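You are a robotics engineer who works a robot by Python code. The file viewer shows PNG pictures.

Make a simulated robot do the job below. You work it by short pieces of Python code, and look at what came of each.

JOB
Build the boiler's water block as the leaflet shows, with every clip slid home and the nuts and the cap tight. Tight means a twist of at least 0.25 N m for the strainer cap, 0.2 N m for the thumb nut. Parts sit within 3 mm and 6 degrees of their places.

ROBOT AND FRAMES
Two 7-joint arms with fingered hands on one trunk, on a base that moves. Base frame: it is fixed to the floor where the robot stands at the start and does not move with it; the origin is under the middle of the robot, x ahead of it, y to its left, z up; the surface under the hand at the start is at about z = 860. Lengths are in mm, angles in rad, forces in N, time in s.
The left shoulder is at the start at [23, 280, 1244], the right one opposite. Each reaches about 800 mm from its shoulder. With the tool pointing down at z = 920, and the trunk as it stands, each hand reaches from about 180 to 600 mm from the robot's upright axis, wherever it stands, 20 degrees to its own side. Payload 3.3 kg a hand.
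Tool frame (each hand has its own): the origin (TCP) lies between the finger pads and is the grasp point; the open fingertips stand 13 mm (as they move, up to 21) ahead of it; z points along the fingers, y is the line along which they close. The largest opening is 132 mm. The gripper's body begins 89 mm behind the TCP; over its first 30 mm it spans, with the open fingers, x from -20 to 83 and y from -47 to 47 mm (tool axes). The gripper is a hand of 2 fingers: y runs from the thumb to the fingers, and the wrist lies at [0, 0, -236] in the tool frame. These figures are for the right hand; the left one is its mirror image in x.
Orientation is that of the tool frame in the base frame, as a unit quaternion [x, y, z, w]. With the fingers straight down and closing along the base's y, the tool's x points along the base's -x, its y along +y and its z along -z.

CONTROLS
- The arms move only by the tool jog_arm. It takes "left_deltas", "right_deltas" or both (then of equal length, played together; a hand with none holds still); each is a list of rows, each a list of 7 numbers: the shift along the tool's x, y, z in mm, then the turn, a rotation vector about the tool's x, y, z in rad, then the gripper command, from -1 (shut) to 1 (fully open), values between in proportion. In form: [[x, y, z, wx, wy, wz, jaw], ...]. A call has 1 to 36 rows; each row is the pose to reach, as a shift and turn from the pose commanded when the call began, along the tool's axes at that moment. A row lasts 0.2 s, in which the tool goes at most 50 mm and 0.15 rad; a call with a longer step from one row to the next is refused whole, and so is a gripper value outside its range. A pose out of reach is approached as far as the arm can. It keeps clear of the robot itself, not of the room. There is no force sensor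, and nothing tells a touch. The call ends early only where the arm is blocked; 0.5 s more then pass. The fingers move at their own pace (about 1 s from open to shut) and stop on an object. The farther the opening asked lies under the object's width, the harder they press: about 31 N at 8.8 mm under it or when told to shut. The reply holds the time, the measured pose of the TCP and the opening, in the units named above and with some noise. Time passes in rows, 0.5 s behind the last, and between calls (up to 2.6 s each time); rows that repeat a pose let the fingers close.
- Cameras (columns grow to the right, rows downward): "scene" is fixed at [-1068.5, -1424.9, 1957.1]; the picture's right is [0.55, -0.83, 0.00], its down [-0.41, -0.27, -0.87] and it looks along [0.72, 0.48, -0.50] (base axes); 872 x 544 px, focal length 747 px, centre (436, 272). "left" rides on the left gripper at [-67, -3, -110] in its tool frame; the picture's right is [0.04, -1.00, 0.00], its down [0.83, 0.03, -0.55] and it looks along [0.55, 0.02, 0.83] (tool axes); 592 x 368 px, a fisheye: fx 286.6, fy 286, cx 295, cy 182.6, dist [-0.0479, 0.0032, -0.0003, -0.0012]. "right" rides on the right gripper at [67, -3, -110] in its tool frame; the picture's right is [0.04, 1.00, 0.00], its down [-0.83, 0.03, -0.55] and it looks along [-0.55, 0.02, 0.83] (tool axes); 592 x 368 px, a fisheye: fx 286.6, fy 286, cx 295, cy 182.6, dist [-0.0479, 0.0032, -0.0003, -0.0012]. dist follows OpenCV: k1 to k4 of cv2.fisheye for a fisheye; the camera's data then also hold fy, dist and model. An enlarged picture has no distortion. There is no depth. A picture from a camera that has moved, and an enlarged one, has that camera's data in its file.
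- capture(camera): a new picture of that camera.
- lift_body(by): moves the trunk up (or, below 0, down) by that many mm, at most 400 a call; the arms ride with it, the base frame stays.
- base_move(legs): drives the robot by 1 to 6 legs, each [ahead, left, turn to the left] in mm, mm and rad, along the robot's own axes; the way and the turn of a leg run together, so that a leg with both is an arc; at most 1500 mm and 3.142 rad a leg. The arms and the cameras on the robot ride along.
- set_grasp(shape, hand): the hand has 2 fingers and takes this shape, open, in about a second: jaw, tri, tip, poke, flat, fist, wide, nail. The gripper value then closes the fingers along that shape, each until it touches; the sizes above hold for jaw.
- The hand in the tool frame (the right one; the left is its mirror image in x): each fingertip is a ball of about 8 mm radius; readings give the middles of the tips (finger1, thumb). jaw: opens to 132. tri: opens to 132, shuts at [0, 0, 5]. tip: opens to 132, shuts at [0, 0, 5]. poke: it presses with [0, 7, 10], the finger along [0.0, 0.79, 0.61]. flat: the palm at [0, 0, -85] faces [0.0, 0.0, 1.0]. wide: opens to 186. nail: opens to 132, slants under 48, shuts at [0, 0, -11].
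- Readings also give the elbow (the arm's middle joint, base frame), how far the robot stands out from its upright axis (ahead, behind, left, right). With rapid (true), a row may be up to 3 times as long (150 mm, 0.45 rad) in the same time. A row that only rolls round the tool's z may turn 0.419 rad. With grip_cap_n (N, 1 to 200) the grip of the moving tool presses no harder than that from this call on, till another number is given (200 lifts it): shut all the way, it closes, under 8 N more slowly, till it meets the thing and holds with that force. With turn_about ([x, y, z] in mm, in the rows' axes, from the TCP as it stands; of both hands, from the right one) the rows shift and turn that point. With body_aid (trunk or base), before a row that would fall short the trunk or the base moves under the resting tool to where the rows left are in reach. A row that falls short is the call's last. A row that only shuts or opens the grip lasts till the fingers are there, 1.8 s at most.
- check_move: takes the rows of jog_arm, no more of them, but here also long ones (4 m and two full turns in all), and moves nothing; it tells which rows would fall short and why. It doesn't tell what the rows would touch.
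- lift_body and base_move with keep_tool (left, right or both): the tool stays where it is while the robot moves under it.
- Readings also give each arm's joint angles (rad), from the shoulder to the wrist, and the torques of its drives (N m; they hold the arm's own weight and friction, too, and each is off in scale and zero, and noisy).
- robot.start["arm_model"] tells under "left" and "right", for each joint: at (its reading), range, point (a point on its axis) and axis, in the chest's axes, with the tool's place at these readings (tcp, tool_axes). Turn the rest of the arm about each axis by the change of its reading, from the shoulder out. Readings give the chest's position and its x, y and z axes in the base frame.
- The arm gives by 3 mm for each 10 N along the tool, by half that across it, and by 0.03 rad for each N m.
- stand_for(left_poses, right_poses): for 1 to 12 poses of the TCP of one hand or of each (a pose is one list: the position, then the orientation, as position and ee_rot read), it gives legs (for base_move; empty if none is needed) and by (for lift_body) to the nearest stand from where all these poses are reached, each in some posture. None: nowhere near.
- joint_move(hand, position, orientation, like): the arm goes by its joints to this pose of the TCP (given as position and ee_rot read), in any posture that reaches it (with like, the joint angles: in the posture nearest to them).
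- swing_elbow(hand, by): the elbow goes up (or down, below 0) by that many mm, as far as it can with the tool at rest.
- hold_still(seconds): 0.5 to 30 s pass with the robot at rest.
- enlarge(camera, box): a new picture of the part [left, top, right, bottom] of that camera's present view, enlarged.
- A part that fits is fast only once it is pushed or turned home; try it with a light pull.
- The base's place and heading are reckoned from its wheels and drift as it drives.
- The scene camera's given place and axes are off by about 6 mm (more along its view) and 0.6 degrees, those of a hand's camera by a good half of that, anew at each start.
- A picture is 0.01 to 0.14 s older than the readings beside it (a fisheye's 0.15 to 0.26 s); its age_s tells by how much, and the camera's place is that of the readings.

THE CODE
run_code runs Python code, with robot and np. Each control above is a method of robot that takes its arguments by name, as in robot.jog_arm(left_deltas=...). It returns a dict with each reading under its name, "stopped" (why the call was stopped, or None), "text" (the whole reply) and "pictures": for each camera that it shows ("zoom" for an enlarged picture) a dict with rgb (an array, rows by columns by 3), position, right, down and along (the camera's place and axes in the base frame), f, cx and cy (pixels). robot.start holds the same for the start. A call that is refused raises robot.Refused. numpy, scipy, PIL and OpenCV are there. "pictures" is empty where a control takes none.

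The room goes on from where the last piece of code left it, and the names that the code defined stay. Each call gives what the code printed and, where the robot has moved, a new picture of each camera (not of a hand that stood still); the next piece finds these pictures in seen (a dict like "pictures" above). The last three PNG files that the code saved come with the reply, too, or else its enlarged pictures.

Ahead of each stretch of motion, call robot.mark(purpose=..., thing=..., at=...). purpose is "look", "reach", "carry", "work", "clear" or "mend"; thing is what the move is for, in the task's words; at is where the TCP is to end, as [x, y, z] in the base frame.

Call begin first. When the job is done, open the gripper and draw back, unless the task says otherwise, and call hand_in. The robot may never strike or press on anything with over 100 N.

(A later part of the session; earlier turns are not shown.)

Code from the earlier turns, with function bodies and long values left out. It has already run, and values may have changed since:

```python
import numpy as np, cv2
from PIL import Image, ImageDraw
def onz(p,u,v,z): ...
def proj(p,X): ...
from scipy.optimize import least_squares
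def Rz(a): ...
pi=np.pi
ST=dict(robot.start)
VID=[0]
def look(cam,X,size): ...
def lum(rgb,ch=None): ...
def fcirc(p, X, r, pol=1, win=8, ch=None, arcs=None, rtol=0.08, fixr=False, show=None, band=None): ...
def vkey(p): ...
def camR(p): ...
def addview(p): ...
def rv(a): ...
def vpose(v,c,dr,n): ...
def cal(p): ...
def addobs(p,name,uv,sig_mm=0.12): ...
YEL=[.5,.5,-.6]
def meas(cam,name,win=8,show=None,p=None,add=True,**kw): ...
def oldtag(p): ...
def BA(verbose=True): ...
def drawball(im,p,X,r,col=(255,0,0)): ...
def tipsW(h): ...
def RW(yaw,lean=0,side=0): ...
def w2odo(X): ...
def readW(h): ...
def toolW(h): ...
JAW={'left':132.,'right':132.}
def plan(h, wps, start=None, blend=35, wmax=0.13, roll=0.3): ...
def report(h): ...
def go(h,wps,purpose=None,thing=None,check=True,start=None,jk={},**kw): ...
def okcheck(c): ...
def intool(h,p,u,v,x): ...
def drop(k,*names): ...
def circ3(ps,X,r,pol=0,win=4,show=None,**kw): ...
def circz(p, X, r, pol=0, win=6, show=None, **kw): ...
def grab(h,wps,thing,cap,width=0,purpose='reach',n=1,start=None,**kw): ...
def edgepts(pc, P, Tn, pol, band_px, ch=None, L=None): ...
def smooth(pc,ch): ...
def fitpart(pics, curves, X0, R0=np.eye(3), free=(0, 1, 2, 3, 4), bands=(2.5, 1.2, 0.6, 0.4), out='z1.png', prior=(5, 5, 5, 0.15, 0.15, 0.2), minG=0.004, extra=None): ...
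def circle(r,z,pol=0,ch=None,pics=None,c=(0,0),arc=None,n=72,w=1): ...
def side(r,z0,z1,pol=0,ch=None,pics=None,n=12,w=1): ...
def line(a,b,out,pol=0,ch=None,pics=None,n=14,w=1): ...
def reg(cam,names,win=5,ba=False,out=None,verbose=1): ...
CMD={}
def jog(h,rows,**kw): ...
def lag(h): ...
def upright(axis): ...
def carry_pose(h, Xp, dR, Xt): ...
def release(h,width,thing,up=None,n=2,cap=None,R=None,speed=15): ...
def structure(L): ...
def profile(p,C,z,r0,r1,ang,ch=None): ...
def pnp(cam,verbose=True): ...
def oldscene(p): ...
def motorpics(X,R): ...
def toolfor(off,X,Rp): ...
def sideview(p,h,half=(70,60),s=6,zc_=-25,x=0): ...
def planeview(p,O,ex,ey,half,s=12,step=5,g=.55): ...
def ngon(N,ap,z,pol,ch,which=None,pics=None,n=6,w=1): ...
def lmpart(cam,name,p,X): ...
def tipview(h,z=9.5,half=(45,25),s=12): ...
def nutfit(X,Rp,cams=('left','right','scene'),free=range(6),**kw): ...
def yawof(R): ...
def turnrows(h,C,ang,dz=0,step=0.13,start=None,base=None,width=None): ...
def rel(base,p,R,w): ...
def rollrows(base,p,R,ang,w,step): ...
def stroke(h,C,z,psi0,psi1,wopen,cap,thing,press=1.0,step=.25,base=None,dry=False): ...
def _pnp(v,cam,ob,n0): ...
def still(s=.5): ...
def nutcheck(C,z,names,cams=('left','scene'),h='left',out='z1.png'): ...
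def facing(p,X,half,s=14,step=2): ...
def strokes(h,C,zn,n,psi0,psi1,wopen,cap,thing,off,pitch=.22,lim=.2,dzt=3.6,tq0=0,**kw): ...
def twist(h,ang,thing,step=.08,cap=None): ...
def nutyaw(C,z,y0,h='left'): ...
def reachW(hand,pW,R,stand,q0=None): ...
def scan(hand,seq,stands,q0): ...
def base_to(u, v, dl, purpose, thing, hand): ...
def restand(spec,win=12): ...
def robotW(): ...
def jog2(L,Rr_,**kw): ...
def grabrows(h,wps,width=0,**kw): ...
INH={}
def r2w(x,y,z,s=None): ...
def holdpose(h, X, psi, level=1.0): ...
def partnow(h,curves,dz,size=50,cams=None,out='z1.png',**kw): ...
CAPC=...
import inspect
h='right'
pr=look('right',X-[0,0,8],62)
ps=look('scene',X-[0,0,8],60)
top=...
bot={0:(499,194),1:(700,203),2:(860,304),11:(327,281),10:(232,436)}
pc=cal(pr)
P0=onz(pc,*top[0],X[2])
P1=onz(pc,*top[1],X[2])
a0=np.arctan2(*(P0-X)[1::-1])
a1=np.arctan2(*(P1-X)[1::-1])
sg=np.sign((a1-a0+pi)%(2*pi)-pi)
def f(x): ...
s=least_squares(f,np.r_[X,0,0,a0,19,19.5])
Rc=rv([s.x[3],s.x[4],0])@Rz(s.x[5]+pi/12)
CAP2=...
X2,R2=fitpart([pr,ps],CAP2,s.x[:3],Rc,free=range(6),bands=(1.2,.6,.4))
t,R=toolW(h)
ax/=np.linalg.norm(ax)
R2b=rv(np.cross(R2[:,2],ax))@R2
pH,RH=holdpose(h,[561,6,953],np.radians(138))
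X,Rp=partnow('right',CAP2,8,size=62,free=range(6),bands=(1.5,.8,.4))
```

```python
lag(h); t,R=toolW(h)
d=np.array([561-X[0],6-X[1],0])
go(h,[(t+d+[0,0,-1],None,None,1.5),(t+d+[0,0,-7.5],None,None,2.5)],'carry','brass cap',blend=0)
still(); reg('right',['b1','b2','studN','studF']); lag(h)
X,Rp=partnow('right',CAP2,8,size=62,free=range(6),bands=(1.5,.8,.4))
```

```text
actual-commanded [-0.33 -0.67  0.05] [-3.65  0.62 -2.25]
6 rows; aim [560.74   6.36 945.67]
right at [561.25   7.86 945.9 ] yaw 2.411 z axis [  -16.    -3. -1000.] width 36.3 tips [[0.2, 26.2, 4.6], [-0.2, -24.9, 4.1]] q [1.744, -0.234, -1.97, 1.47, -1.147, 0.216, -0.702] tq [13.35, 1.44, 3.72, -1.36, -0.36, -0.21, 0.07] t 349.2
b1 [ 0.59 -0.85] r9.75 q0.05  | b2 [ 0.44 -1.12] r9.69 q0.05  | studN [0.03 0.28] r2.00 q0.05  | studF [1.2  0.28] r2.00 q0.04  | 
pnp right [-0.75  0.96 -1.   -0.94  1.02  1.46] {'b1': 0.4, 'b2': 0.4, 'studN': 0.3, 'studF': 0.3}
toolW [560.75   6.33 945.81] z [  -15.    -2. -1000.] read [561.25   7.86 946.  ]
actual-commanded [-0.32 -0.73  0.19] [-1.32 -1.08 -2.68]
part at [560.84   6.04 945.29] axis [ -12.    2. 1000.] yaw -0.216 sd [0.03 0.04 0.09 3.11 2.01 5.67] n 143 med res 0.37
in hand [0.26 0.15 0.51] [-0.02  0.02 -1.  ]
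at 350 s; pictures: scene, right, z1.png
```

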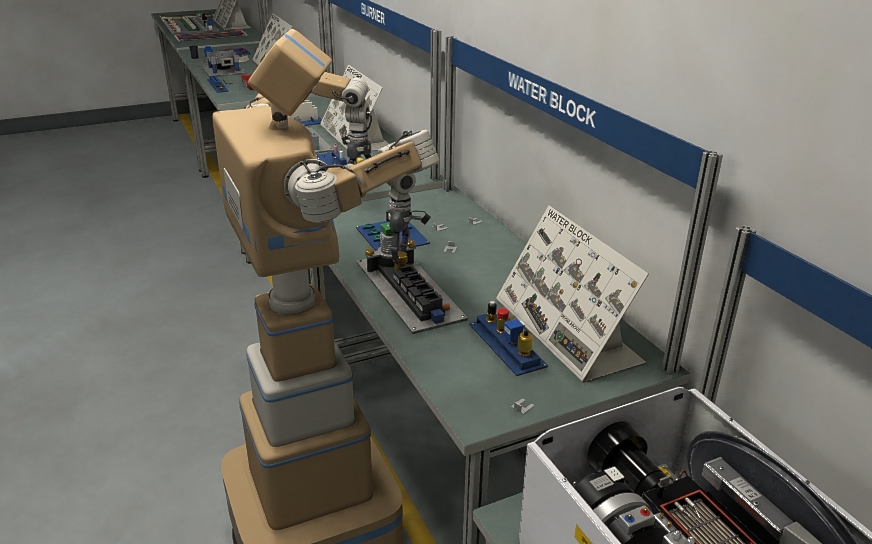

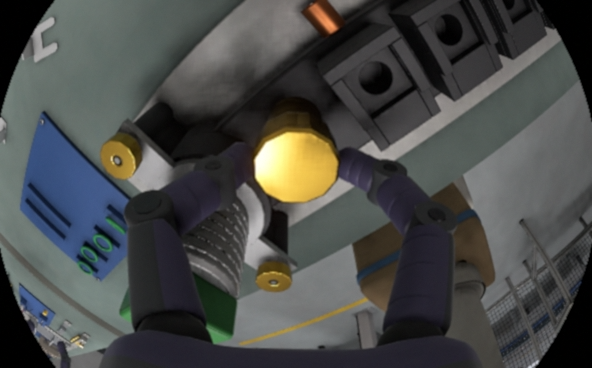

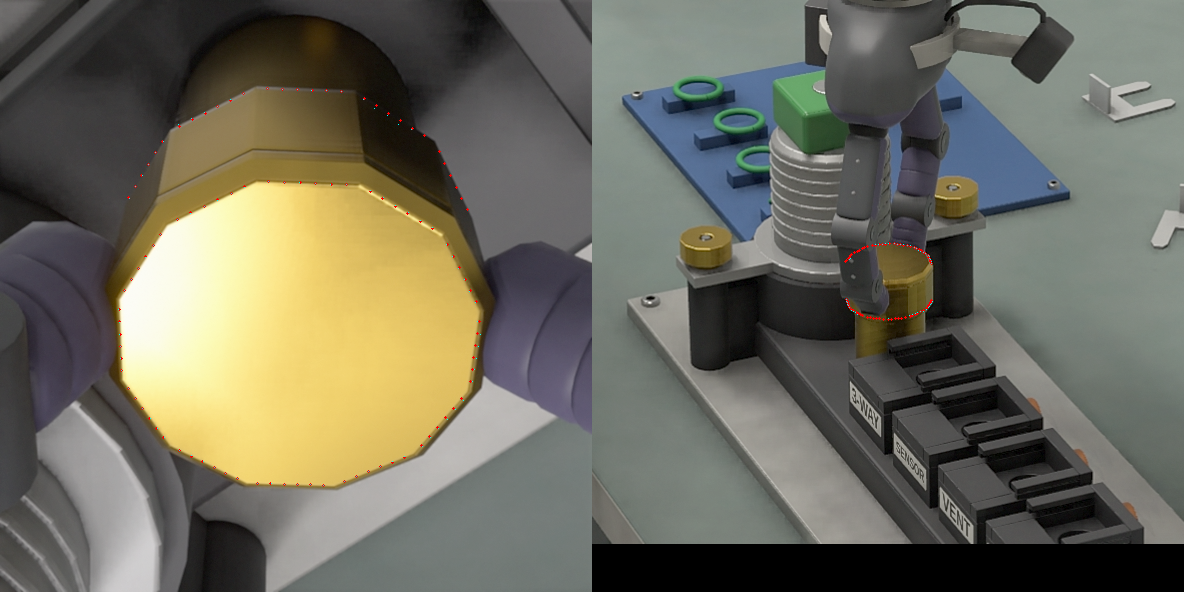

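```python
t,R=toolW(h)
go(h,[(t+[0.1,0,-3.5],None,None,2.)],'carry','brass cap',blend=0)
still(); reg('right',['b1','b2','studN','studF']); lag(h)
X,Rp=partnow('right',CAP2,8,size=62,free=range(6),bands=(1.5,.8,.4))
```

```text
3 rows; aim [560.85   6.33 942.31]
right at [561.68   7.19 944.4 ] yaw 2.408 z axis [  -14.    -1. -1000.] width 36.7 tips [[-0.4, 26.5, 4.2], [-0.2, -24.9, 4.1]] q [1.742, -0.234, -1.972, 1.47, -1.145, 0.213, -0.702] tq [10.83, 0.94, 3.02, -0.66, -0.3, -0.15, 0.07] t 350.4
b1 [1.16 0.56] r9.68 q0.04  | b2 [0.99 0.64] r9.62 q0.05  | studN [1.38 0.48] r2.00 q0.03  | studF [1.27 0.42] r2.00 q0.03  | 
pnp right [-0.9  -0.32  0.09 -0.8   1.17  1.82] {'b1': 0.4, 'b2': 0.3, 'studN': 0.2, 'studF': 0.1}
toolW [560.76   6.49 944.97] z [  -15.    -2. -1000.] read [561.68   7.19 944.4 ]
actual-commanded [-0.41 -0.57  2.84] [-1.83 -1.29 -2.83]
part at [560.88   6.06 945.34] axis [ -11.    3. 1000.] yaw -0.214 sd [0.03 0.04 0.08 2.99 1.98 5.62] n 142 med res 0.37
in hand [ 0.38  0.24 -0.37] [-0.02  0.02 -1.  ]
at 351 s; pictures: scene, z1.png
```

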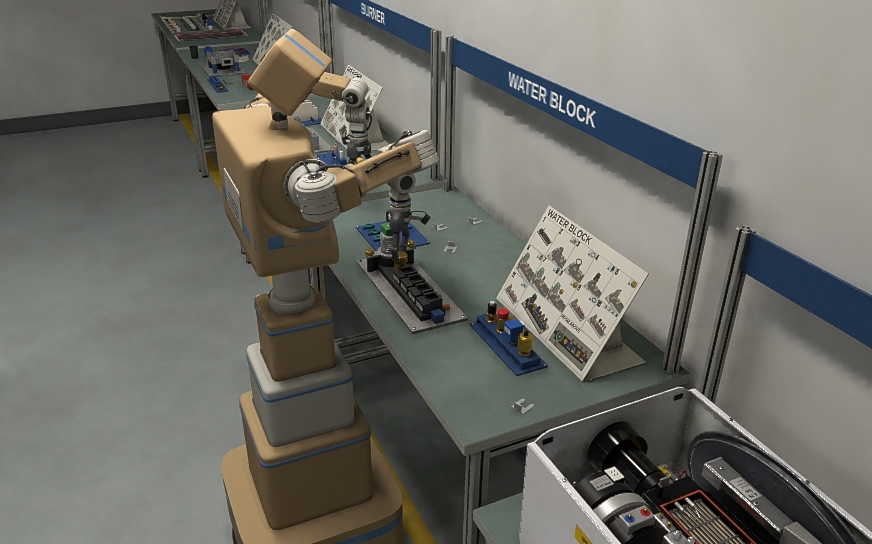

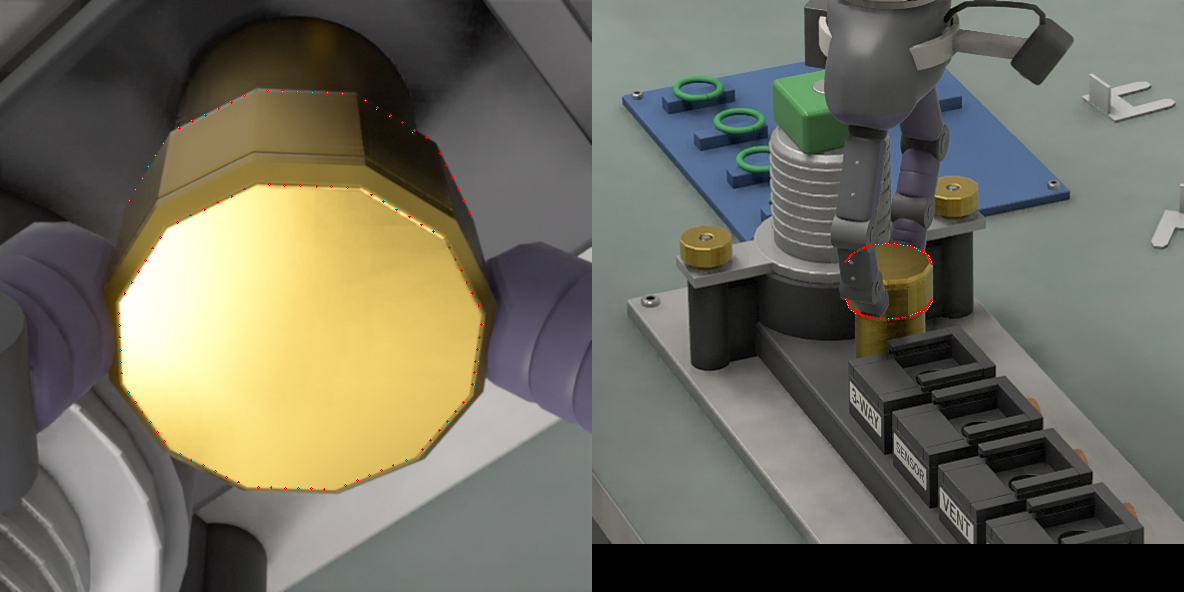

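```python
t,R=CMD[h]; off=np.array([-0.4,-0.57,0.15]); base=(t+off,R)
P=np.array([561,6,943.2]); rows=[rel(base,P,RW(np.radians(138)),0)]+rollrows(base,P,RW(np.radians(138)),np.radians(-98),0,.22)
rows.append(list(rows[-1]))
print(okcheck(robot.check_move(right_deltas=rows)))
robot.mark(purpose='work',thing='brass cap',at=[float(x) for x in w2odo(P)])
jog(h,rows,grip_cap_n=18); report(h)
INH[h]=(np.array([0,0,-.3]),INH[h][1])
reg('right',['b1','b2','studN','studF']); lag(h)
X,Rp=partnow('right',CAP2,8,size=62,free=range(6),bands=(2.5,1.5,.8,.4))
```

```text
True
right at [559.75   5.38 942.8 ] yaw 0.696 z axis [   -3.    -2. -1000.] width 36.9 tips [[0.1, 25.0, 3.7], [-0.2, -24.9, 4.1]] q [1.677, -0.211, -1.874, 1.461, -1.258, 0.131, 0.976] tq [10.73, 0.46, 3.37, -0.84, -0.47, 0.01, 0.08] t 353.3
b1 [-4.68  1.34] r9.67 q0.04  | b2 [-2.68 -4.86] r9.97 q0.23 DROPPED | studN [-3.37 -1.66] r2.00 q0.20 DROPPED | studF [ 4.37 -2.59] r2.00 q0.03  | 
pnp right [ 3.76 -3.57 -0.35 -5.21 -2.12 63.84] {'b1': 0.5, 'studF': 0.3}
toolW [561.35   6.4  944.56] z [   -1.    -8. -1000.] read [559.75   5.38 942.8 ]
actual-commanded [-0.05 -0.17  1.51] [-7.66  0.89 60.33]
part at [560.69   5.99 945.71] axis [ -11.  -10. 1000.] yaw -1.854 sd [0.03 0.04 0.09 2.44 2.06 5.35] n 149 med res 0.59
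in hand [ 0.77  0.15 -1.15] [ 0.02 -0.   -1.  ]
at 353 s; pictures: scene, right, z1.png
```

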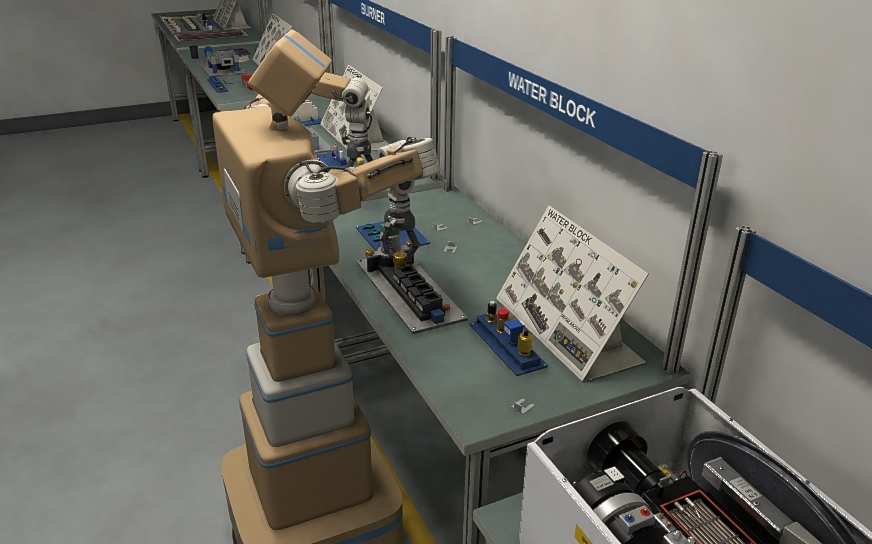

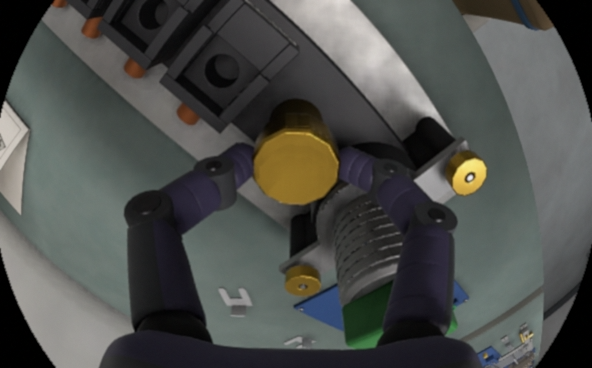

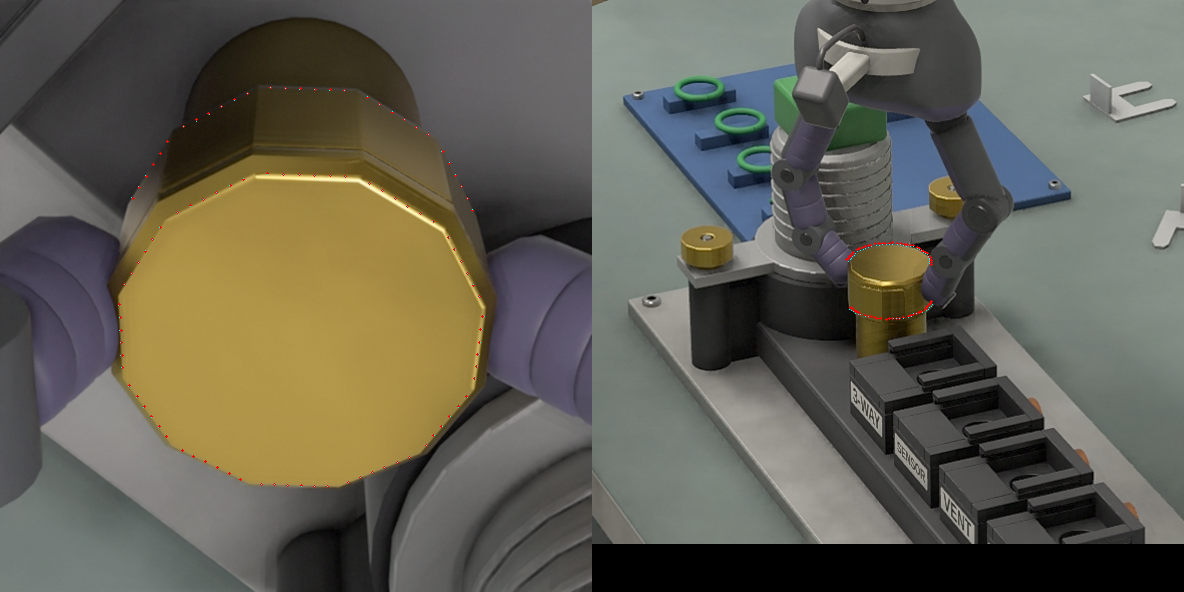

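```python
drop(('right',VID[0]),'b1','studF')
OFF=np.array([-0.3,-0.4,0.15]); C=[561,6]
zn=strokes(h,C,944.8,3,np.radians(130),np.radians(40),52,18,'brass cap',OFF,pitch=.4,lim=.2,dzt=2.5,tq0=.06,press=1.2,step=.3)
still(); reg('right',['b1','b2','studN','studF']); lag(h)
INH[h]=(np.array([0,0,2]),INH[h][1])
X,Rp=partnow('right',CAP2,8,size=62,free=range(6),bands=(2.5,1.5,.8,.4))
```

```text
17 rows
right at [559.33   6.41 945.  ] yaw 0.690 z axis [   -2.    -1. -1000.] width 35.7 tips [[0.2, 25.4, 4.6], [-0.2, -24.9, 4.1]] q [1.689, -0.211, -1.88, 1.468, -1.251, 0.141, 0.986] tq [14.69, 1.17, 4.15, -1.8, -0.18, -0.61, 0.05] t 358.8
17 rows
right at [559.55   6.43 944.6 ] yaw 0.694 z axis [   -6.     1. -1000.] width 36.4 tips [[-0.1, 26.0, 4.8], [-0.2, -24.9, 4.1]] q [1.695, -0.211, -1.885, 1.466, -1.244, 0.15, 0.983] tq [13.61, 1.41, 3.91, -2.33, -0.23, -0.86, 0.13] t 364.1
17 rows
right at [559.54   3.83 945.3 ] yaw 0.692 z axis [    2.     1. -1000.] width 34.9 tips [[-0.1, 26.0, 4.8], [-0.2, -24.9, 4.1]] q [1.7, -0.204, -1.888, 1.487, -1.236, 0.143, 0.997] tq [14.8, 1.96, 4.2, -2.03, -0.53, -0.96, 0.15] t 369.6
b1 [-1.81  1.38] r9.64 q0.04  | b2 [-1.89  1.4 ] r9.59 q0.05  | studN [-1.55  1.81] r2.00 q0.04  | studF [-1.21  1.46] r2.00 q0.03  | 
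pnp right [ 1.66 -1.18 -0.1  -2.03 -0.73  1.99] {'b1': 0.3, 'b2': 0.2, 'studN': 0.1, 'studF': 0.2}
toolW [560.78   5.15 945.04] z [   -0.     1. -1000.] read [559.44   4.   945.3 ]
actual-commanded [-0.52 -1.25 -0.11] [ 0.84  0.05 -3.08]
part at [560.83   5.81 943.81] axis [ -10.  -14. 1000.] yaw -1.900 sd [0.04 0.04 0.1  2.47 2.05 5.57] n 133 med res 0.59
in hand [-0.47  0.48  1.23] [ 0.02 -0.   -1.  ]
at 370 s; pictures: scene, z1.png
```

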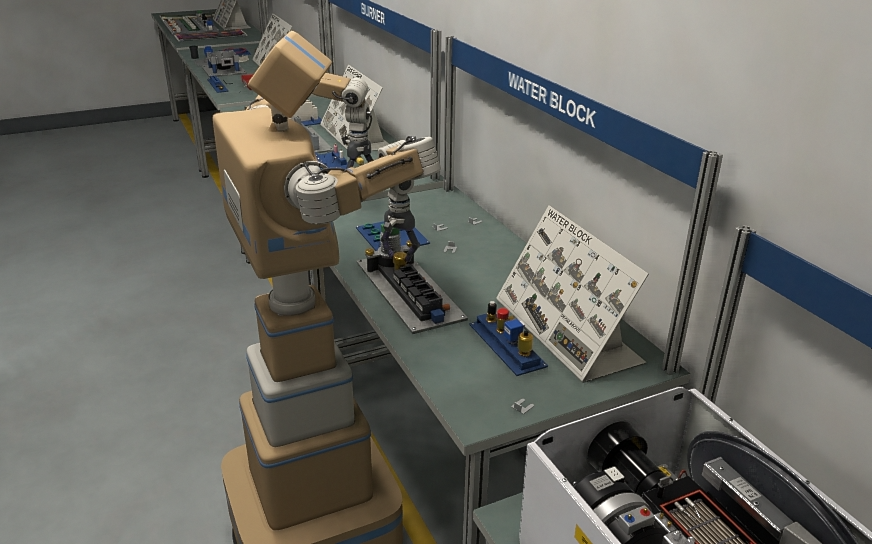

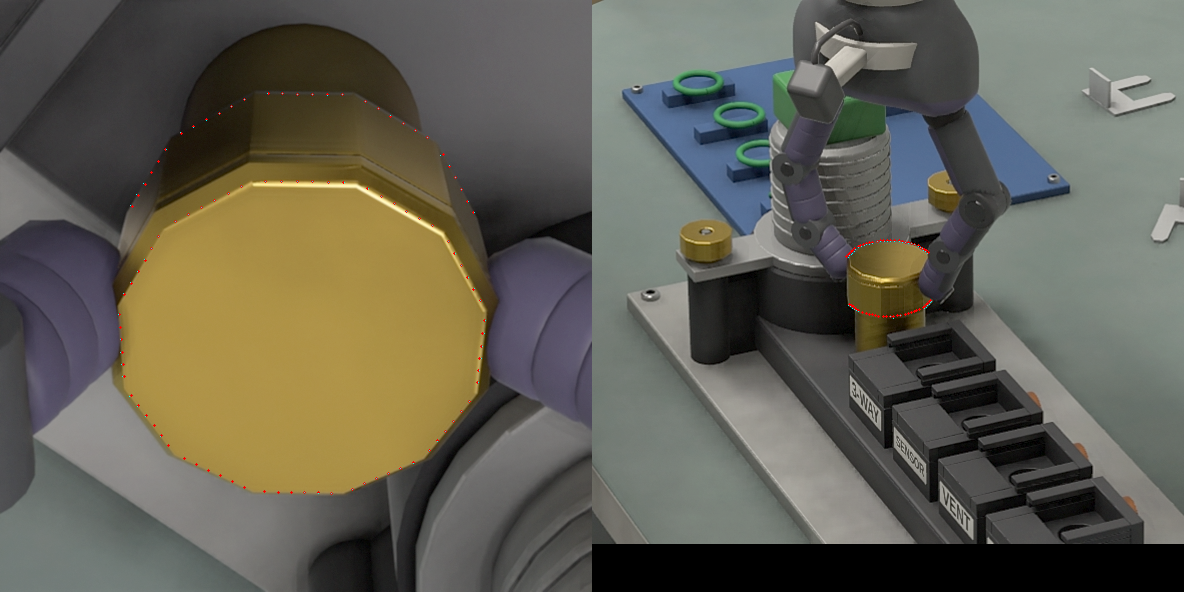

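```python
OFF=np.array([-0.45,-0.9,0.1])
zn=strokes(h,C,943.8,4,np.radians(130),np.radians(40),52,22,'brass cap',OFF,pitch=.375,lim=.22,dzt=2.0,tq0=.06,press=1.2,step=.3)
still(); reg('right',['b1','b2','studN','studF']); lag(h)
INH[h]=(np.array([0,0,1]),INH[h][1])
X,Rp=partnow('right',CAP2,8,size=62,free=range(6),bands=(2.5,1.5,.8,.4))
```

```text
17 rows
right at [560.41   6.39 943.9 ] yaw 0.694 z axis [   -2.    -1. -1000.] width 36.1 tips [[-0.1, 26.0, 4.8], [-0.2, -24.9, 4.1]] q [1.688, -0.211, -1.887, 1.47, -1.243, 0.136, 0.986] tq [11.52, 0.55, 4.32, -0.61, -0.3, 0.43, 0.07] t 375.5
17 rows
right at [560.52   6.22 943.5 ] yaw 0.692 z axis [   -1.    -6. -1000.] width 35.0 tips [[-0.1, 26.0, 4.8], [-0.2, -24.9, 4.1]] q [1.71, -0.218, -1.906, 1.47, -1.225, 0.161, 0.997] tq [13.55, 1.79, 3.63, -2.62, -0.19, -0.9, 0.09] t 380.8
17 rows
right at [560.04   6.03 943.1 ] yaw 0.690 z axis [   -0.    -3. -1000.] width 35.6 tips [[-0.1, 26.0, 4.8], [-0.2, -24.9, 4.1]] q [1.696, -0.216, -1.895, 1.468, -1.236, 0.147, 0.995] tq [14.62, 1.0, 4.55, -2.19, 0.22, -0.68, 0.1] t 386.2
17 rows
right at [560.46   6.3  942.2 ] yaw 0.694 z axis [   -3.    -2. -1000.] width 36.6 tips [[-0.5, 24.6, 4.7], [-0.2, -24.9, 4.1]] q [1.693, -0.215, -1.894, 1.466, -1.236, 0.147, 0.986] tq [13.95, 1.18, 4.61, -1.94, 0.09, -0.64, 0.03] t 391.7
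b1 [-1.29  0.43] r9.57 q0.05  | b2 [-1.38  0.77] r9.54 q0.05  | studN [-0.57 -0.15] r2.00 q0.03  | studF [-1.35 -0.58] r2.00 q0.00  | 
pnp right [ 0.83 -0.33  0.76 -1.04 -0.83  2.33] {'b1': 0.2, 'b2': 0.2, 'studN': 0.1, 'studF': 0.2}
toolW [561.4    5.98 942.7 ] z [   -5.    -2. -1000.] read [560.46   6.3  942.2 ]
actual-commanded [-0.05 -0.92 -0.67] [-2.44  4.98 -1.01]
part at [560.85   5.76 941.82] axis [ -10.  -15. 1000.] yaw -1.895 sd [0.03 0.04 0.09 2.39 2.05 5.31] n 137 med res 0.49
in hand [0.56 0.18 0.89] [ 0.02 -0.   -1.  ]
at 392 s; pictures: scene, z1.png
```

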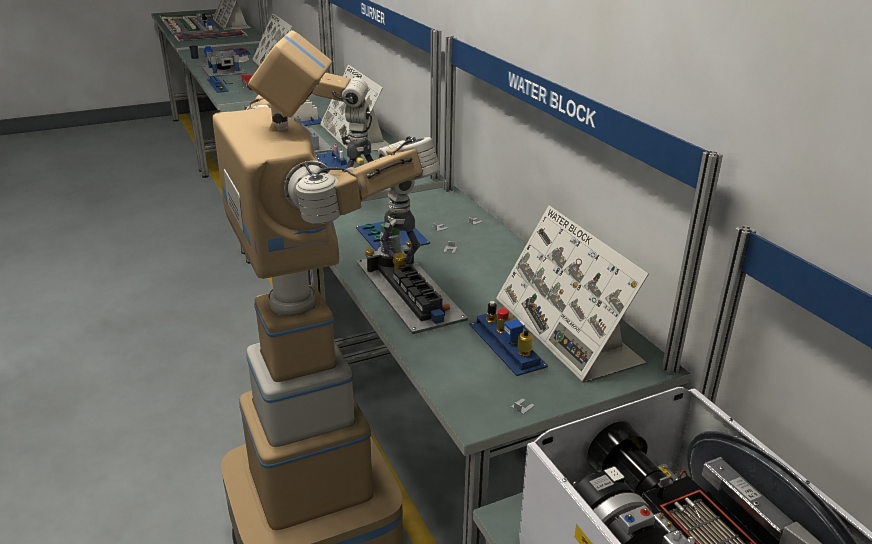

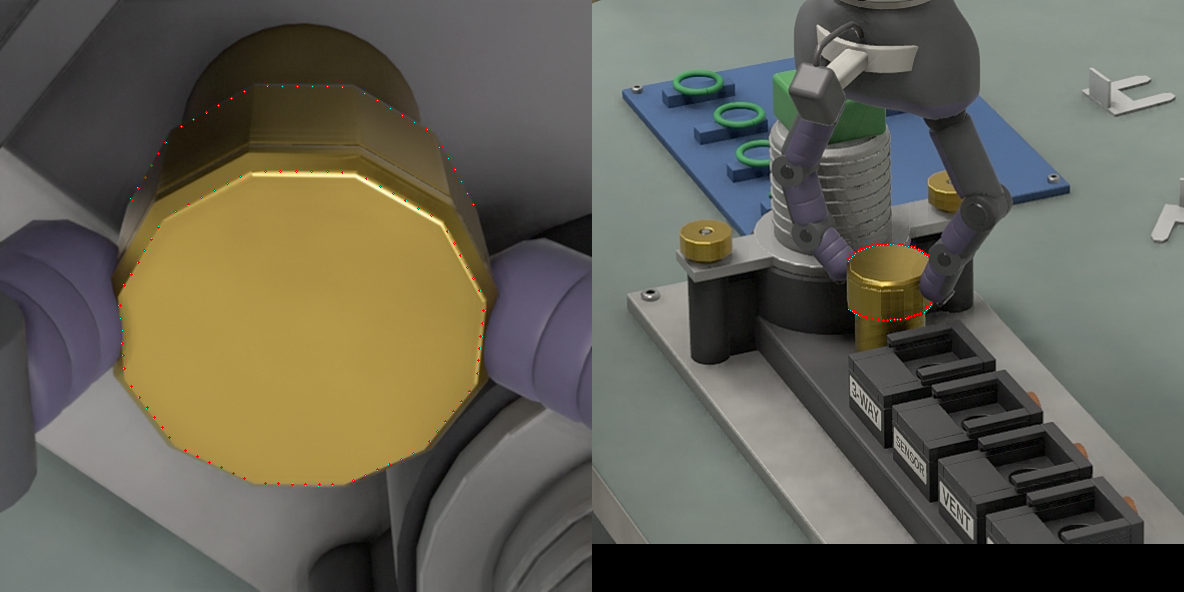

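```python
OFF=np.array([-0.2,-0.9,-0.3])
zn=strokes(h,C,941.8,4,np.radians(130),np.radians(40),52,14,'brass cap',OFF,pitch=.5,lim=.17,dzt=2.8,tq0=.07,press=1.0,step=.25)
still(); reg('right',['b1','b2','studN','studF']); lag(h)
INH[h]=(np.array([0,0,2]),INH[h][1])
X,Rp=partnow('right',CAP2,8,size=62,free=range(6),bands=(2.5,1.5,.8,.4)); print(ST['right_joint torques'])
```

```text
18 rows
right at [560.34   7.05 943.4 ] yaw 0.700 z axis [   -3.     0. -1000.] width 37.3 tips [[0.1, 26.5, 4.9], [-1.0, -25.5, 3.5]] q [1.679, -0.213, -1.894, 1.466, -1.236, 0.133, 0.981] tq [14.3, 1.05, 4.0, -1.43, -0.75, -0.09, 0.08] t 397.6
18 rows
right at [560.6    7.21 943.1 ] yaw 0.696 z axis [   -2.    -1. -1000.] width 36.1 tips [[0.1, 26.5, 4.9], [-1.0, -25.5, 3.5]] q [1.682, -0.213, -1.887, 1.464, -1.244, 0.134, 0.981] tq [12.7, 1.97, 3.54, -1.35, -0.81, -0.23, 0.13] t 403.1
18 rows
right at [558.6    6.07 942.6 ] yaw 0.694 z axis [    1.    -2. -1000.] width 35.6 tips [[0.1, 26.5, 4.9], [-1.0, -25.5, 3.5]] q [1.698, -0.218, -1.916, 1.473, -1.21, 0.148, 0.998] tq [13.73, 1.47, 3.95, -1.45, -0.38, -0.39, 0.03] t 408.8
18 rows
right at [559.6    5.99 943.  ] yaw 0.696 z axis [   -3.     0. -1000.] width 34.8 tips [[0.1, 26.5, 4.9], [0.2, -26.2, 5.1]] q [1.695, -0.216, -1.913, 1.47, -1.213, 0.148, 0.991] tq [12.16, 0.86, 3.56, -0.7, -0.42, 0.11, 0.09] t 414.7
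b1 [-1.21 -0.14] r9.70 q0.05  | b2 [-1.33 -0.62] r9.66 q0.05  | studN [-1.45  1.52] r2.00 q0.07  | studF [0.1 1.1] r2.00 q0.04  | 
pnp right [ 1.52  0.07 -1.26 -0.9  -0.44  2.67] {'b1': 0.2, 'b2': 0.1, 'studN': 0.1, 'studF': 0.1}
toolW [561.48   6.19 941.96] z [   -3.    -1. -1000.] read [559.68   6.04 943.  ]
actual-commanded [ 0.28 -0.71 -0.44] [-1.12  2.68  0.15]
part at [560.87   5.8  939.77] axis [ -10.  -16. 1000.] yaw -1.866 sd [0.04 0.04 0.1  2.52 2.19 5.48] n 143 med res 0.58
in hand [0.71 0.09 2.19] [ 0.02 -0.   -1.  ]
[11.74, 0.93, 3.45, -0.82, -0.22, 0.04, 0.09]
at 415 s; pictures: scene, z1.png
```

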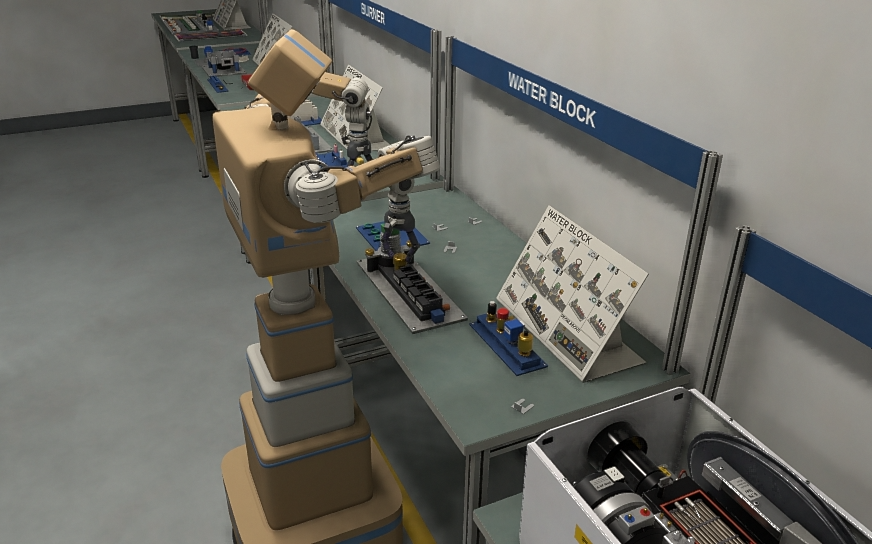

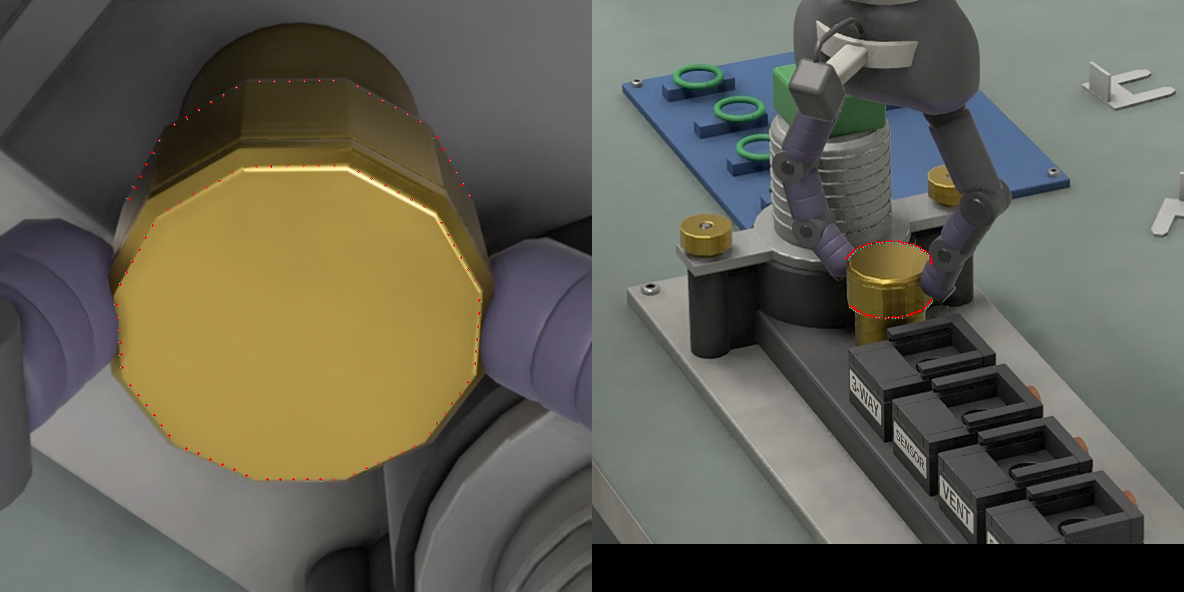

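```python
OFF=np.array([0.,-0.8,-0.3])
zn=strokes(h,C,939.8,4,np.radians(130),np.radians(40),52,14,'brass cap',OFF,pitch=.4,lim=.13,dzt=3.0,tq0=.07,press=1.0,step=.25)
still(); reg('right',['b1','b2','studN','studF']); lag(h)
INH[h]=(np.array([0,0,2.5]),INH[h][1])
X,Rp=partnow('right',CAP2,8,size=62,free=range(6),bands=(2.5,1.5,.8,.4)); print(ST['right_joint torques'])
```

```text
18 rows
right at [556.51   3.21 941.3 ] yaw 0.704 z axis [   -5.    -6. -1000.] width 34.8 tips [[-0.2, 24.9, 5.1], [-0.4, -25.4, 5.1]] q [1.689, -0.215, -1.892, 1.471, -1.241, 0.145, 0.981] tq [14.87, 1.53, 5.86, -3.64, 1.7, -2.15, 0.38] t 420.9
b1 [-0.85  0.4 ] r9.61 q0.04  | b2 [-0.81  0.52] r9.57 q0.05  | studN [-0.59 -0.12] r2.00 q0.00  | studF [-1.05 -0.1 ] r2.00 q0.03  | 
pnp right [ 0.67 -0.36  0.43 -0.    0.08  0.16] {'b1': 0.3, 'b2': 0.2, 'studN': 0.1, 'studF': 0.1}
toolW [558.31   3.6  941.55] z [   -6.    -6. -1000.] read [556.51   3.21 941.3 ]
actual-commanded [-2.69 -3.2  -0.55] [-6.46  5.85  8.12]
part at [559.49   5.21 938.84] axis [-111.  -49.  993.] yaw -1.934 sd [0.06 0.06 0.13 4.3  4.93 9.06] n 99 med res 0.84
in hand [-1.96  0.47  2.7 ] [ 0.13  0.03 -0.99]
[15.29, 1.29, 5.64, -3.98, 1.74, -2.11, 0.44]
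at 421 s; pictures: scene, right, z1.png
```

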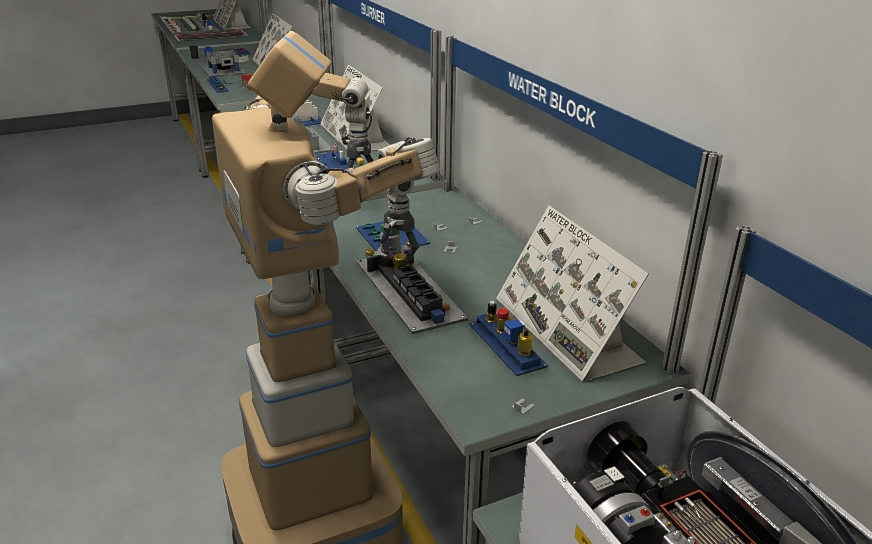

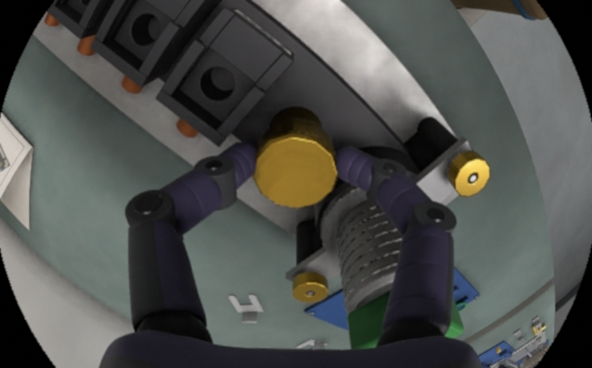

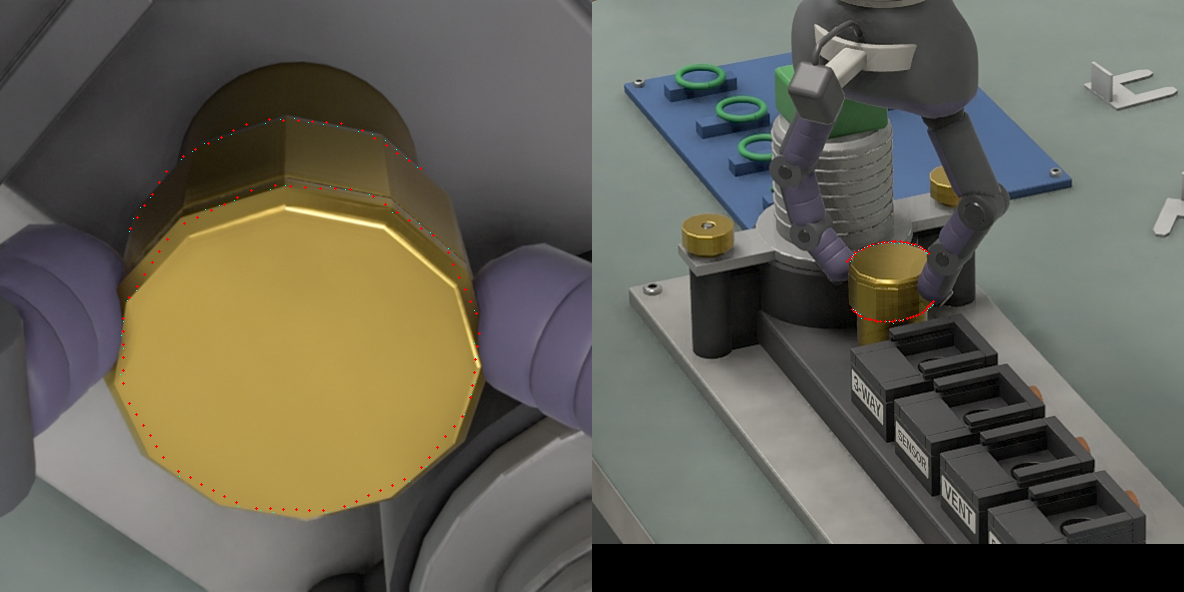

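```python
def capnow(y0,z=939.3):
    return fitpart([look('right',[561,6,z-8],62),look('scene',[561,6,z-8],60)],CAP2,[560.85,5.8,z],rv([.015,-.01,0])@Rz(y0),free=(0,1,2,5),bands=(1.5,.8,.4))
X,Rp=capnow(-1.88+.24)
t,R=toolW(h); print(yawof(R))
```

```text
part at [560.88   5.82 939.52] axis [  -9.  -16. 1000.] yaw -1.554 sd [0.04 0.04 0.09 5.49] n 140 med res 0.50
0.706252579138099
at 421 s; pictures: z1.png
```

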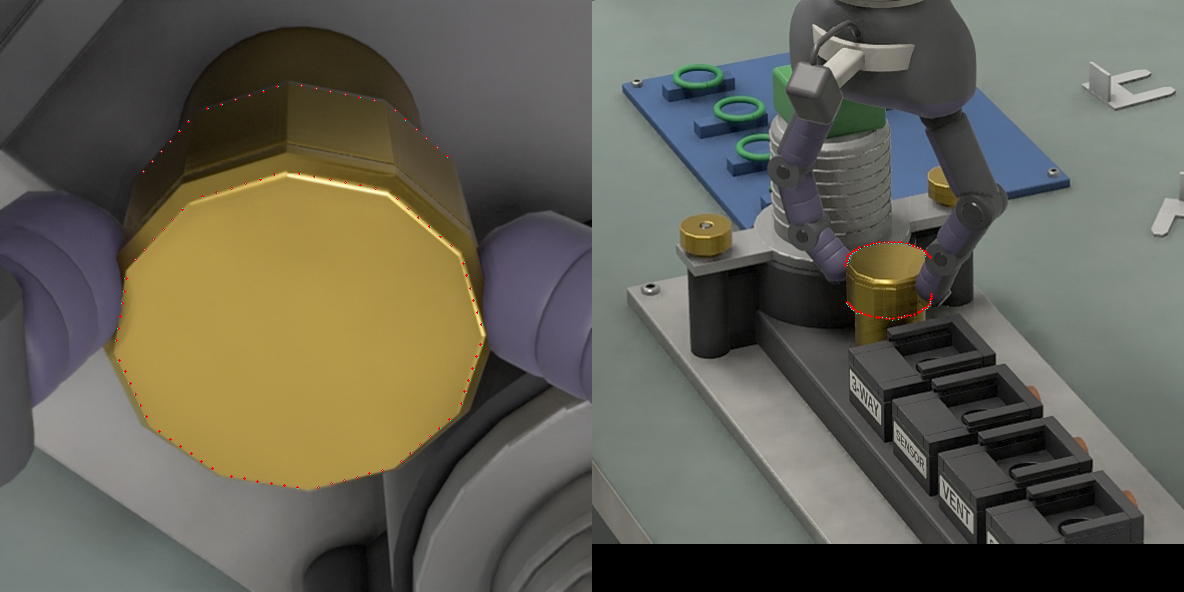

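```python
base=(CMD[h][0]+np.array([0,-.8,-.3]),CMD[h][1])
stroke(h,C,942.3,np.radians(62),np.radians(49),50,22,'brass cap',press=.3,step=.06,base=base)
tq=[ST['right_joint torques'][6]]
still(); tq.append(ST['right_joint torques'][6]); print(tq)
reg('right',['b1','b2','studN','studF']); lag(h)
X,Rp=capnow(-1.554-.08)
```

```text
13 rows
right at [559.44   6.24 942.7 ] yaw 0.869 z axis [   -3.    -5. -1000.] width 35.7 tips [[0.2, 26.0, 5.1], [0.1, -24.5, 3.4]] q [1.7, -0.223, -1.925, 1.468, -1.204, 0.155, 0.824] tq [13.38, 0.98, 5.05, -1.41, -0.16, 0.39, 0.68] t 425.6
[0.68, 0.67]
b1 [-1.67  1.97] r9.55 q0.04  | b2 [-1.75  2.37] r9.56 q0.05  | studN [-1.07  1.28] r2.00 q0.00  | studF [-1.8   1.09] r2.00 q0.00  | 
pnp right [ 1.33 -1.72  0.88 -1.99 -0.38  1.3 ] {'b1': 0.2, 'b2': 0.1, 'studN': 0.1, 'studF': 0.1}
toolW [561.43   6.06 941.47] z [   -3.    -5. -1000.] read [559.44   6.24 942.7 ]
actual-commanded [ 0.43 -0.74 -0.83] [-5.17  3.19 14.43]
part at [560.91   5.8  939.57] axis [  -9.  -15. 1000.] yaw -1.596 sd [0.03 0.04 0.08 5.64] n 152 med res 0.60
at 426 s; pictures: scene, right, z1.png
```

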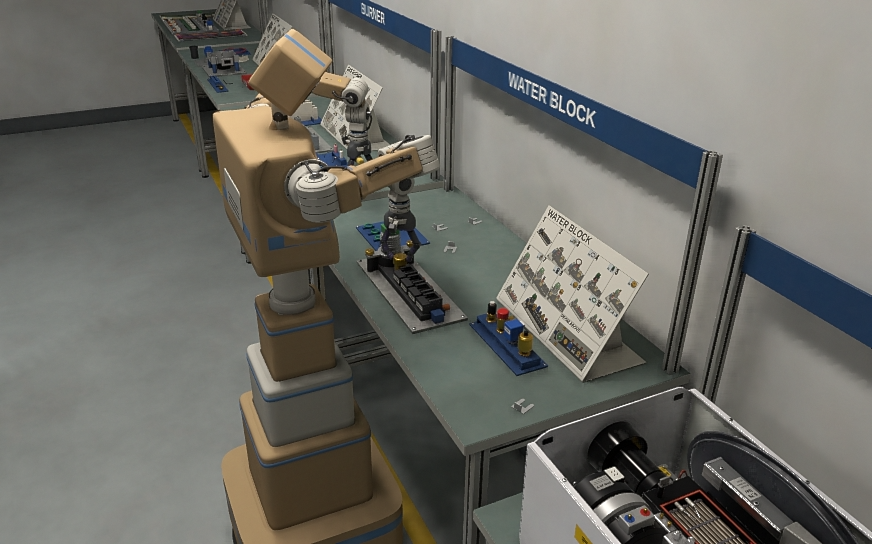

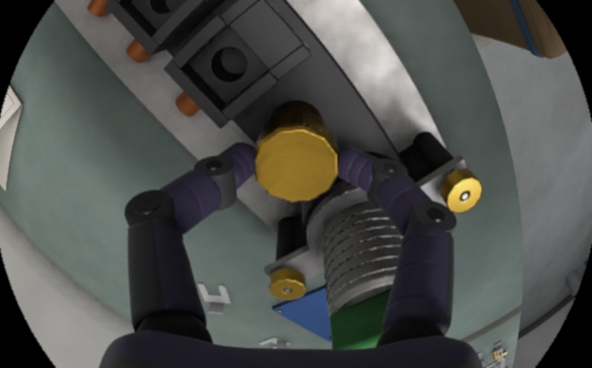

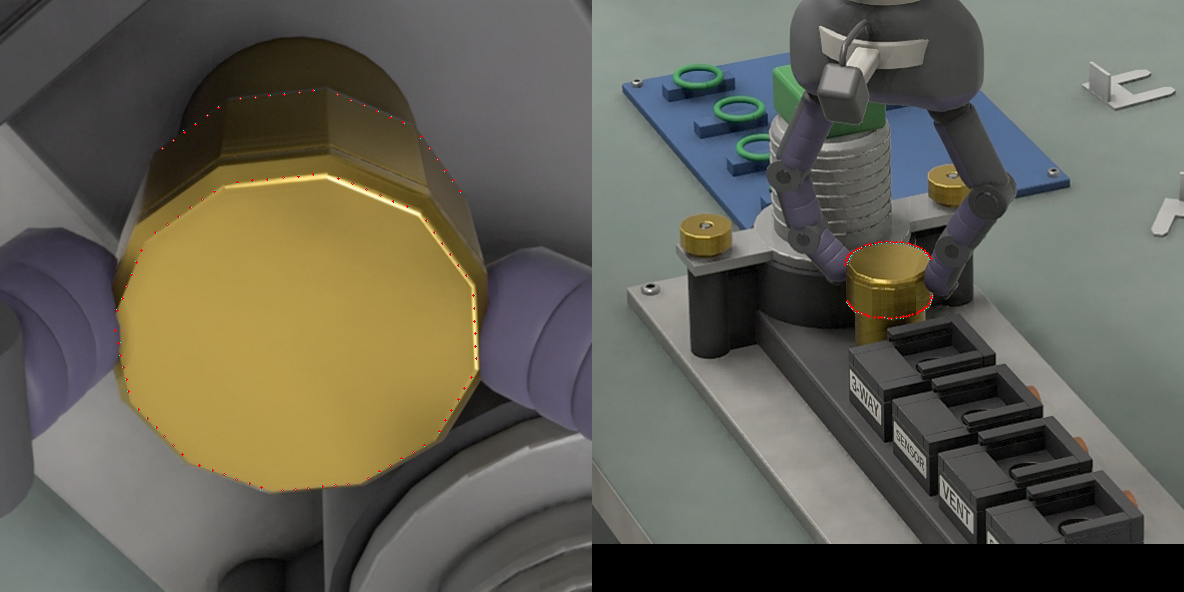

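```python
print(ST['left_joint angles'],robotW())
seq=[('g4h',[596,366,960],0),('g4',[596,366,881],0),('over',[590,81,1040],.8),('b4',[561,-212,938],pi/2),('b3',[561,-158,938],pi/2),('b1',[561,-50,938],pi/2),('g2',[596,269,881],0),('g1',[599,226,880],RW(pi/2,0,-.45)),('b4_0',[561,-212,938],0)]
scan('left',seq,[(233,-185,0,47),(233,-170,0,47),(250,-185,0,47),(250,-170,0,47),(233,-150,-.15,47),(233,-120,-.25,47),(233,-60,-.45,47),(260,-60,-.45,47)],ST['left_joint angles'])
print(RW(pi/2,0,-.45)[:,2])
```

```text
[2.065, 1.025, -2.241, 1.717, -1.288, 0.201, -0.583] (np.float64(233.7397589546596), np.float64(10.017614841911179), np.float64(-0.003358874708269094), 47.5)
(233, -185, 0, 47) g4h:0(e1.36 w-1.09 r-2.9) g4:0(e1.26 w-0.85 r-2.8) over:0(e1.98 w-1.27 r-1.0) b4:0(e1.29 w-1.22 r0.1) b3:0(e1.54 w-1.22 r0.1) b1:0(e1.87 w-1.21 r0.1) g2:0(e1.57 w-0.87 r-2.5) g1:0(e1.30 w-0.89 r-1.2) b4_0:0(e1.31 w-1.17 r-1.5)
(233, -170, 0, 47) g4h:0(e1.42 w-1.08 r-2.8) g4:0(e1.32 w-0.85 r-2.8) over:0(e1.98 w-1.25 r-1.0) b4:3(e1.14 w-1.42 r-0.1) b3:0(e1.42 w-1.41 r0.0) b1:0(e1.80 w-1.41 r0.0) g2:0(e1.57 w-1.09 r-2.6) g1:0(e1.31 w-1.05 r-1.3) b4_0:3(e1.14 w-1.42 r-1.6)
(250, -185, 0, 47) g4h:0(e1.44 w-1.12 r-2.9) g4:0(e1.34 w-0.86 r-2.8) over:0(e2.08 w-1.25 r-1.0) b4:0(e1.39 w-1.19 r0.2) b3:0(e1.63 w-1.19 r0.2) b1:0(e1.96 w-1.17 r0.1) g2:0(e1.66 w-0.87 r-2.5) g1:0(e1.40 w-0.85 r-1.2) b4_0:0(e1.40 w-1.14 r-1.4)
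(250, -170, 0, 47) g4h:0(e1.50 w-1.11 r-2.8) g4:0(e1.40 w-0.86 r-2.8) over:0(e2.07 w-1.23 r-0.9) b4:0(e1.22 w-1.42 r0.0) b3:0(e1.51 w-1.42 r0.1) b1:0(e1.89 w-1.41 r0.1) g2:0(e1.65 w-1.10 r-2.5) g1:0(e1.42 w-1.02 r-1.3) b4_0:0(e1.22 w-1.42 r-1.6)
(233, -150, -0.15, 47) g4h:0(e1.64 w-1.30 r-2.8) g4:0(e1.55 w-0.95 r-2.8) over:0(e2.19 w-1.24 r-0.8) b4:0(e1.36 w-1.15 r0.2) b3:0(e1.62 w-1.16 r0.3) b1:0(e1.99 w-1.14 r0.3) g2:0(e1.82 w-0.92 r-2.4) g1:0(e1.62 w-0.75 r-1.1) b4_0:0(e1.39 w-1.06 r-1.3)
(233, -120, -0.25, 47) g4h:21(e1.75 w-1.42 r-2.7) g4:0(e1.72 w-1.08 r-2.7) over:0(e2.30 w-1.21 r-0.6) b4:0(e1.35 w-1.12 r0.3) b3:0(e1.63 w-1.12 r0.4) b1:0(e2.04 w-1.11 r0.4) g2:0(e1.97 w-0.97 r-2.3) g1:0(e1.79 w-0.72 r-1.0) b4_0:0(e1.39 w-0.98 r-1.2)
(233, -60, -0.45, 47) g4h:0(e2.16 w-1.41 r-2.5) g4:0(e2.02 w-1.04 r-2.5) over:0(e2.46 w-0.88 r-0.3) b4:279(e2.22 w-0.73 r0.4) b3:226(e2.25 w-0.77 r0.4) b1:126(e2.33 w-0.83 r0.4) g2:0(e2.22 w-1.08 r-2.1) g1:0(e2.02 w-1.15 r-1.0) b4_0:0(e1.19 w-1.40 r-1.3)
(260, -60, -0.45, 47) g4h:0(e2.26 w-1.38 r-2.4) g4:0(e2.11 w-1.03 r-2.6) over:27(e2.46 w-0.78 r-0.2) b4:0(e1.46 w-0.80 r0.7) b3:0(e1.74 w-0.80 r0.8) b1:0(e2.17 w-0.78 r0.8) g2:0(e2.31 w-1.14 r-2.1) g1:0(e2.12 w-0.97 r-1.0) b4_0:0(e1.45 w-0.84 r-0.9)
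[ 0.   -0.43 -0.9 ]
at 426 s; pictures: none, as the robot has not moved
```

```python
h='right'; t,R=toolW(h); JAW[h]=56
rows=[[0,0,0,0,0,0,56/66-1]]*2
r2,poses=plan(h,[(t+[0,-3,45],None,None,20),([585,-100,1010],None,None,45),([595,-210,1010],RW(np.radians(55)),None,45)],blend=30)
rows+=r2; print(okcheck(robot.check_move(right_deltas=rows)),len(rows))
robot.mark(purpose='clear',thing='brass cap',at=[float(x) for x in w2odo(poses[-1][0])])
jog(h,rows); report(h)
base_to(242,-187,0,'reach','green O-ring','left')
```

```text
True 11
right at [ 589.04 -209.99 1012.  ] yaw 0.940 z axis [    3.     6. -1000.] width 55.9 tips [[0.8, 36.6, 4.4], [-0.9, -37.9, 4.9]] q [1.965, 0.497, -2.005, 1.984, -1.206, 0.206, 0.506] tq [13.1, -0.85, 4.63, -1.47, -0.11, -0.06, 0.04] t 429.7
leg [   8.59 -197.      0.  ] robot at [ 241.26 -193.55    0.  ] heading -0.005358874708269096 chest 1288.4
left at [ 609.22  259.52 1000.2 ] yaw 1.922 z axis [    4.     1. -1000.] width 45.3 tips [[0.4, 31.5, 5.9], [-0.3, -31.5, 5.4]] q [2.068, 1.026, -2.241, 1.712, -1.292, 0.204, -0.588] tq [10.01, -4.68, 5.74, -1.52, 0.01, -0.05, -0.03] t 432.2
right at [ 597.41 -406.28 1011.9 ] yaw 0.946 z axis [    6.     8. -1000.] width 55.9 tips [[0.8, 36.6, 4.4], [-0.9, -37.9, 4.9]] q [1.965, 0.496, -2.004, 1.986, -1.206, 0.206, 0.51] tq [13.05, -0.14, 4.28, -1.25, -0.01, -0.03, 0.02] t 432.2
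at 432 s; pictures: scene, right, left
```

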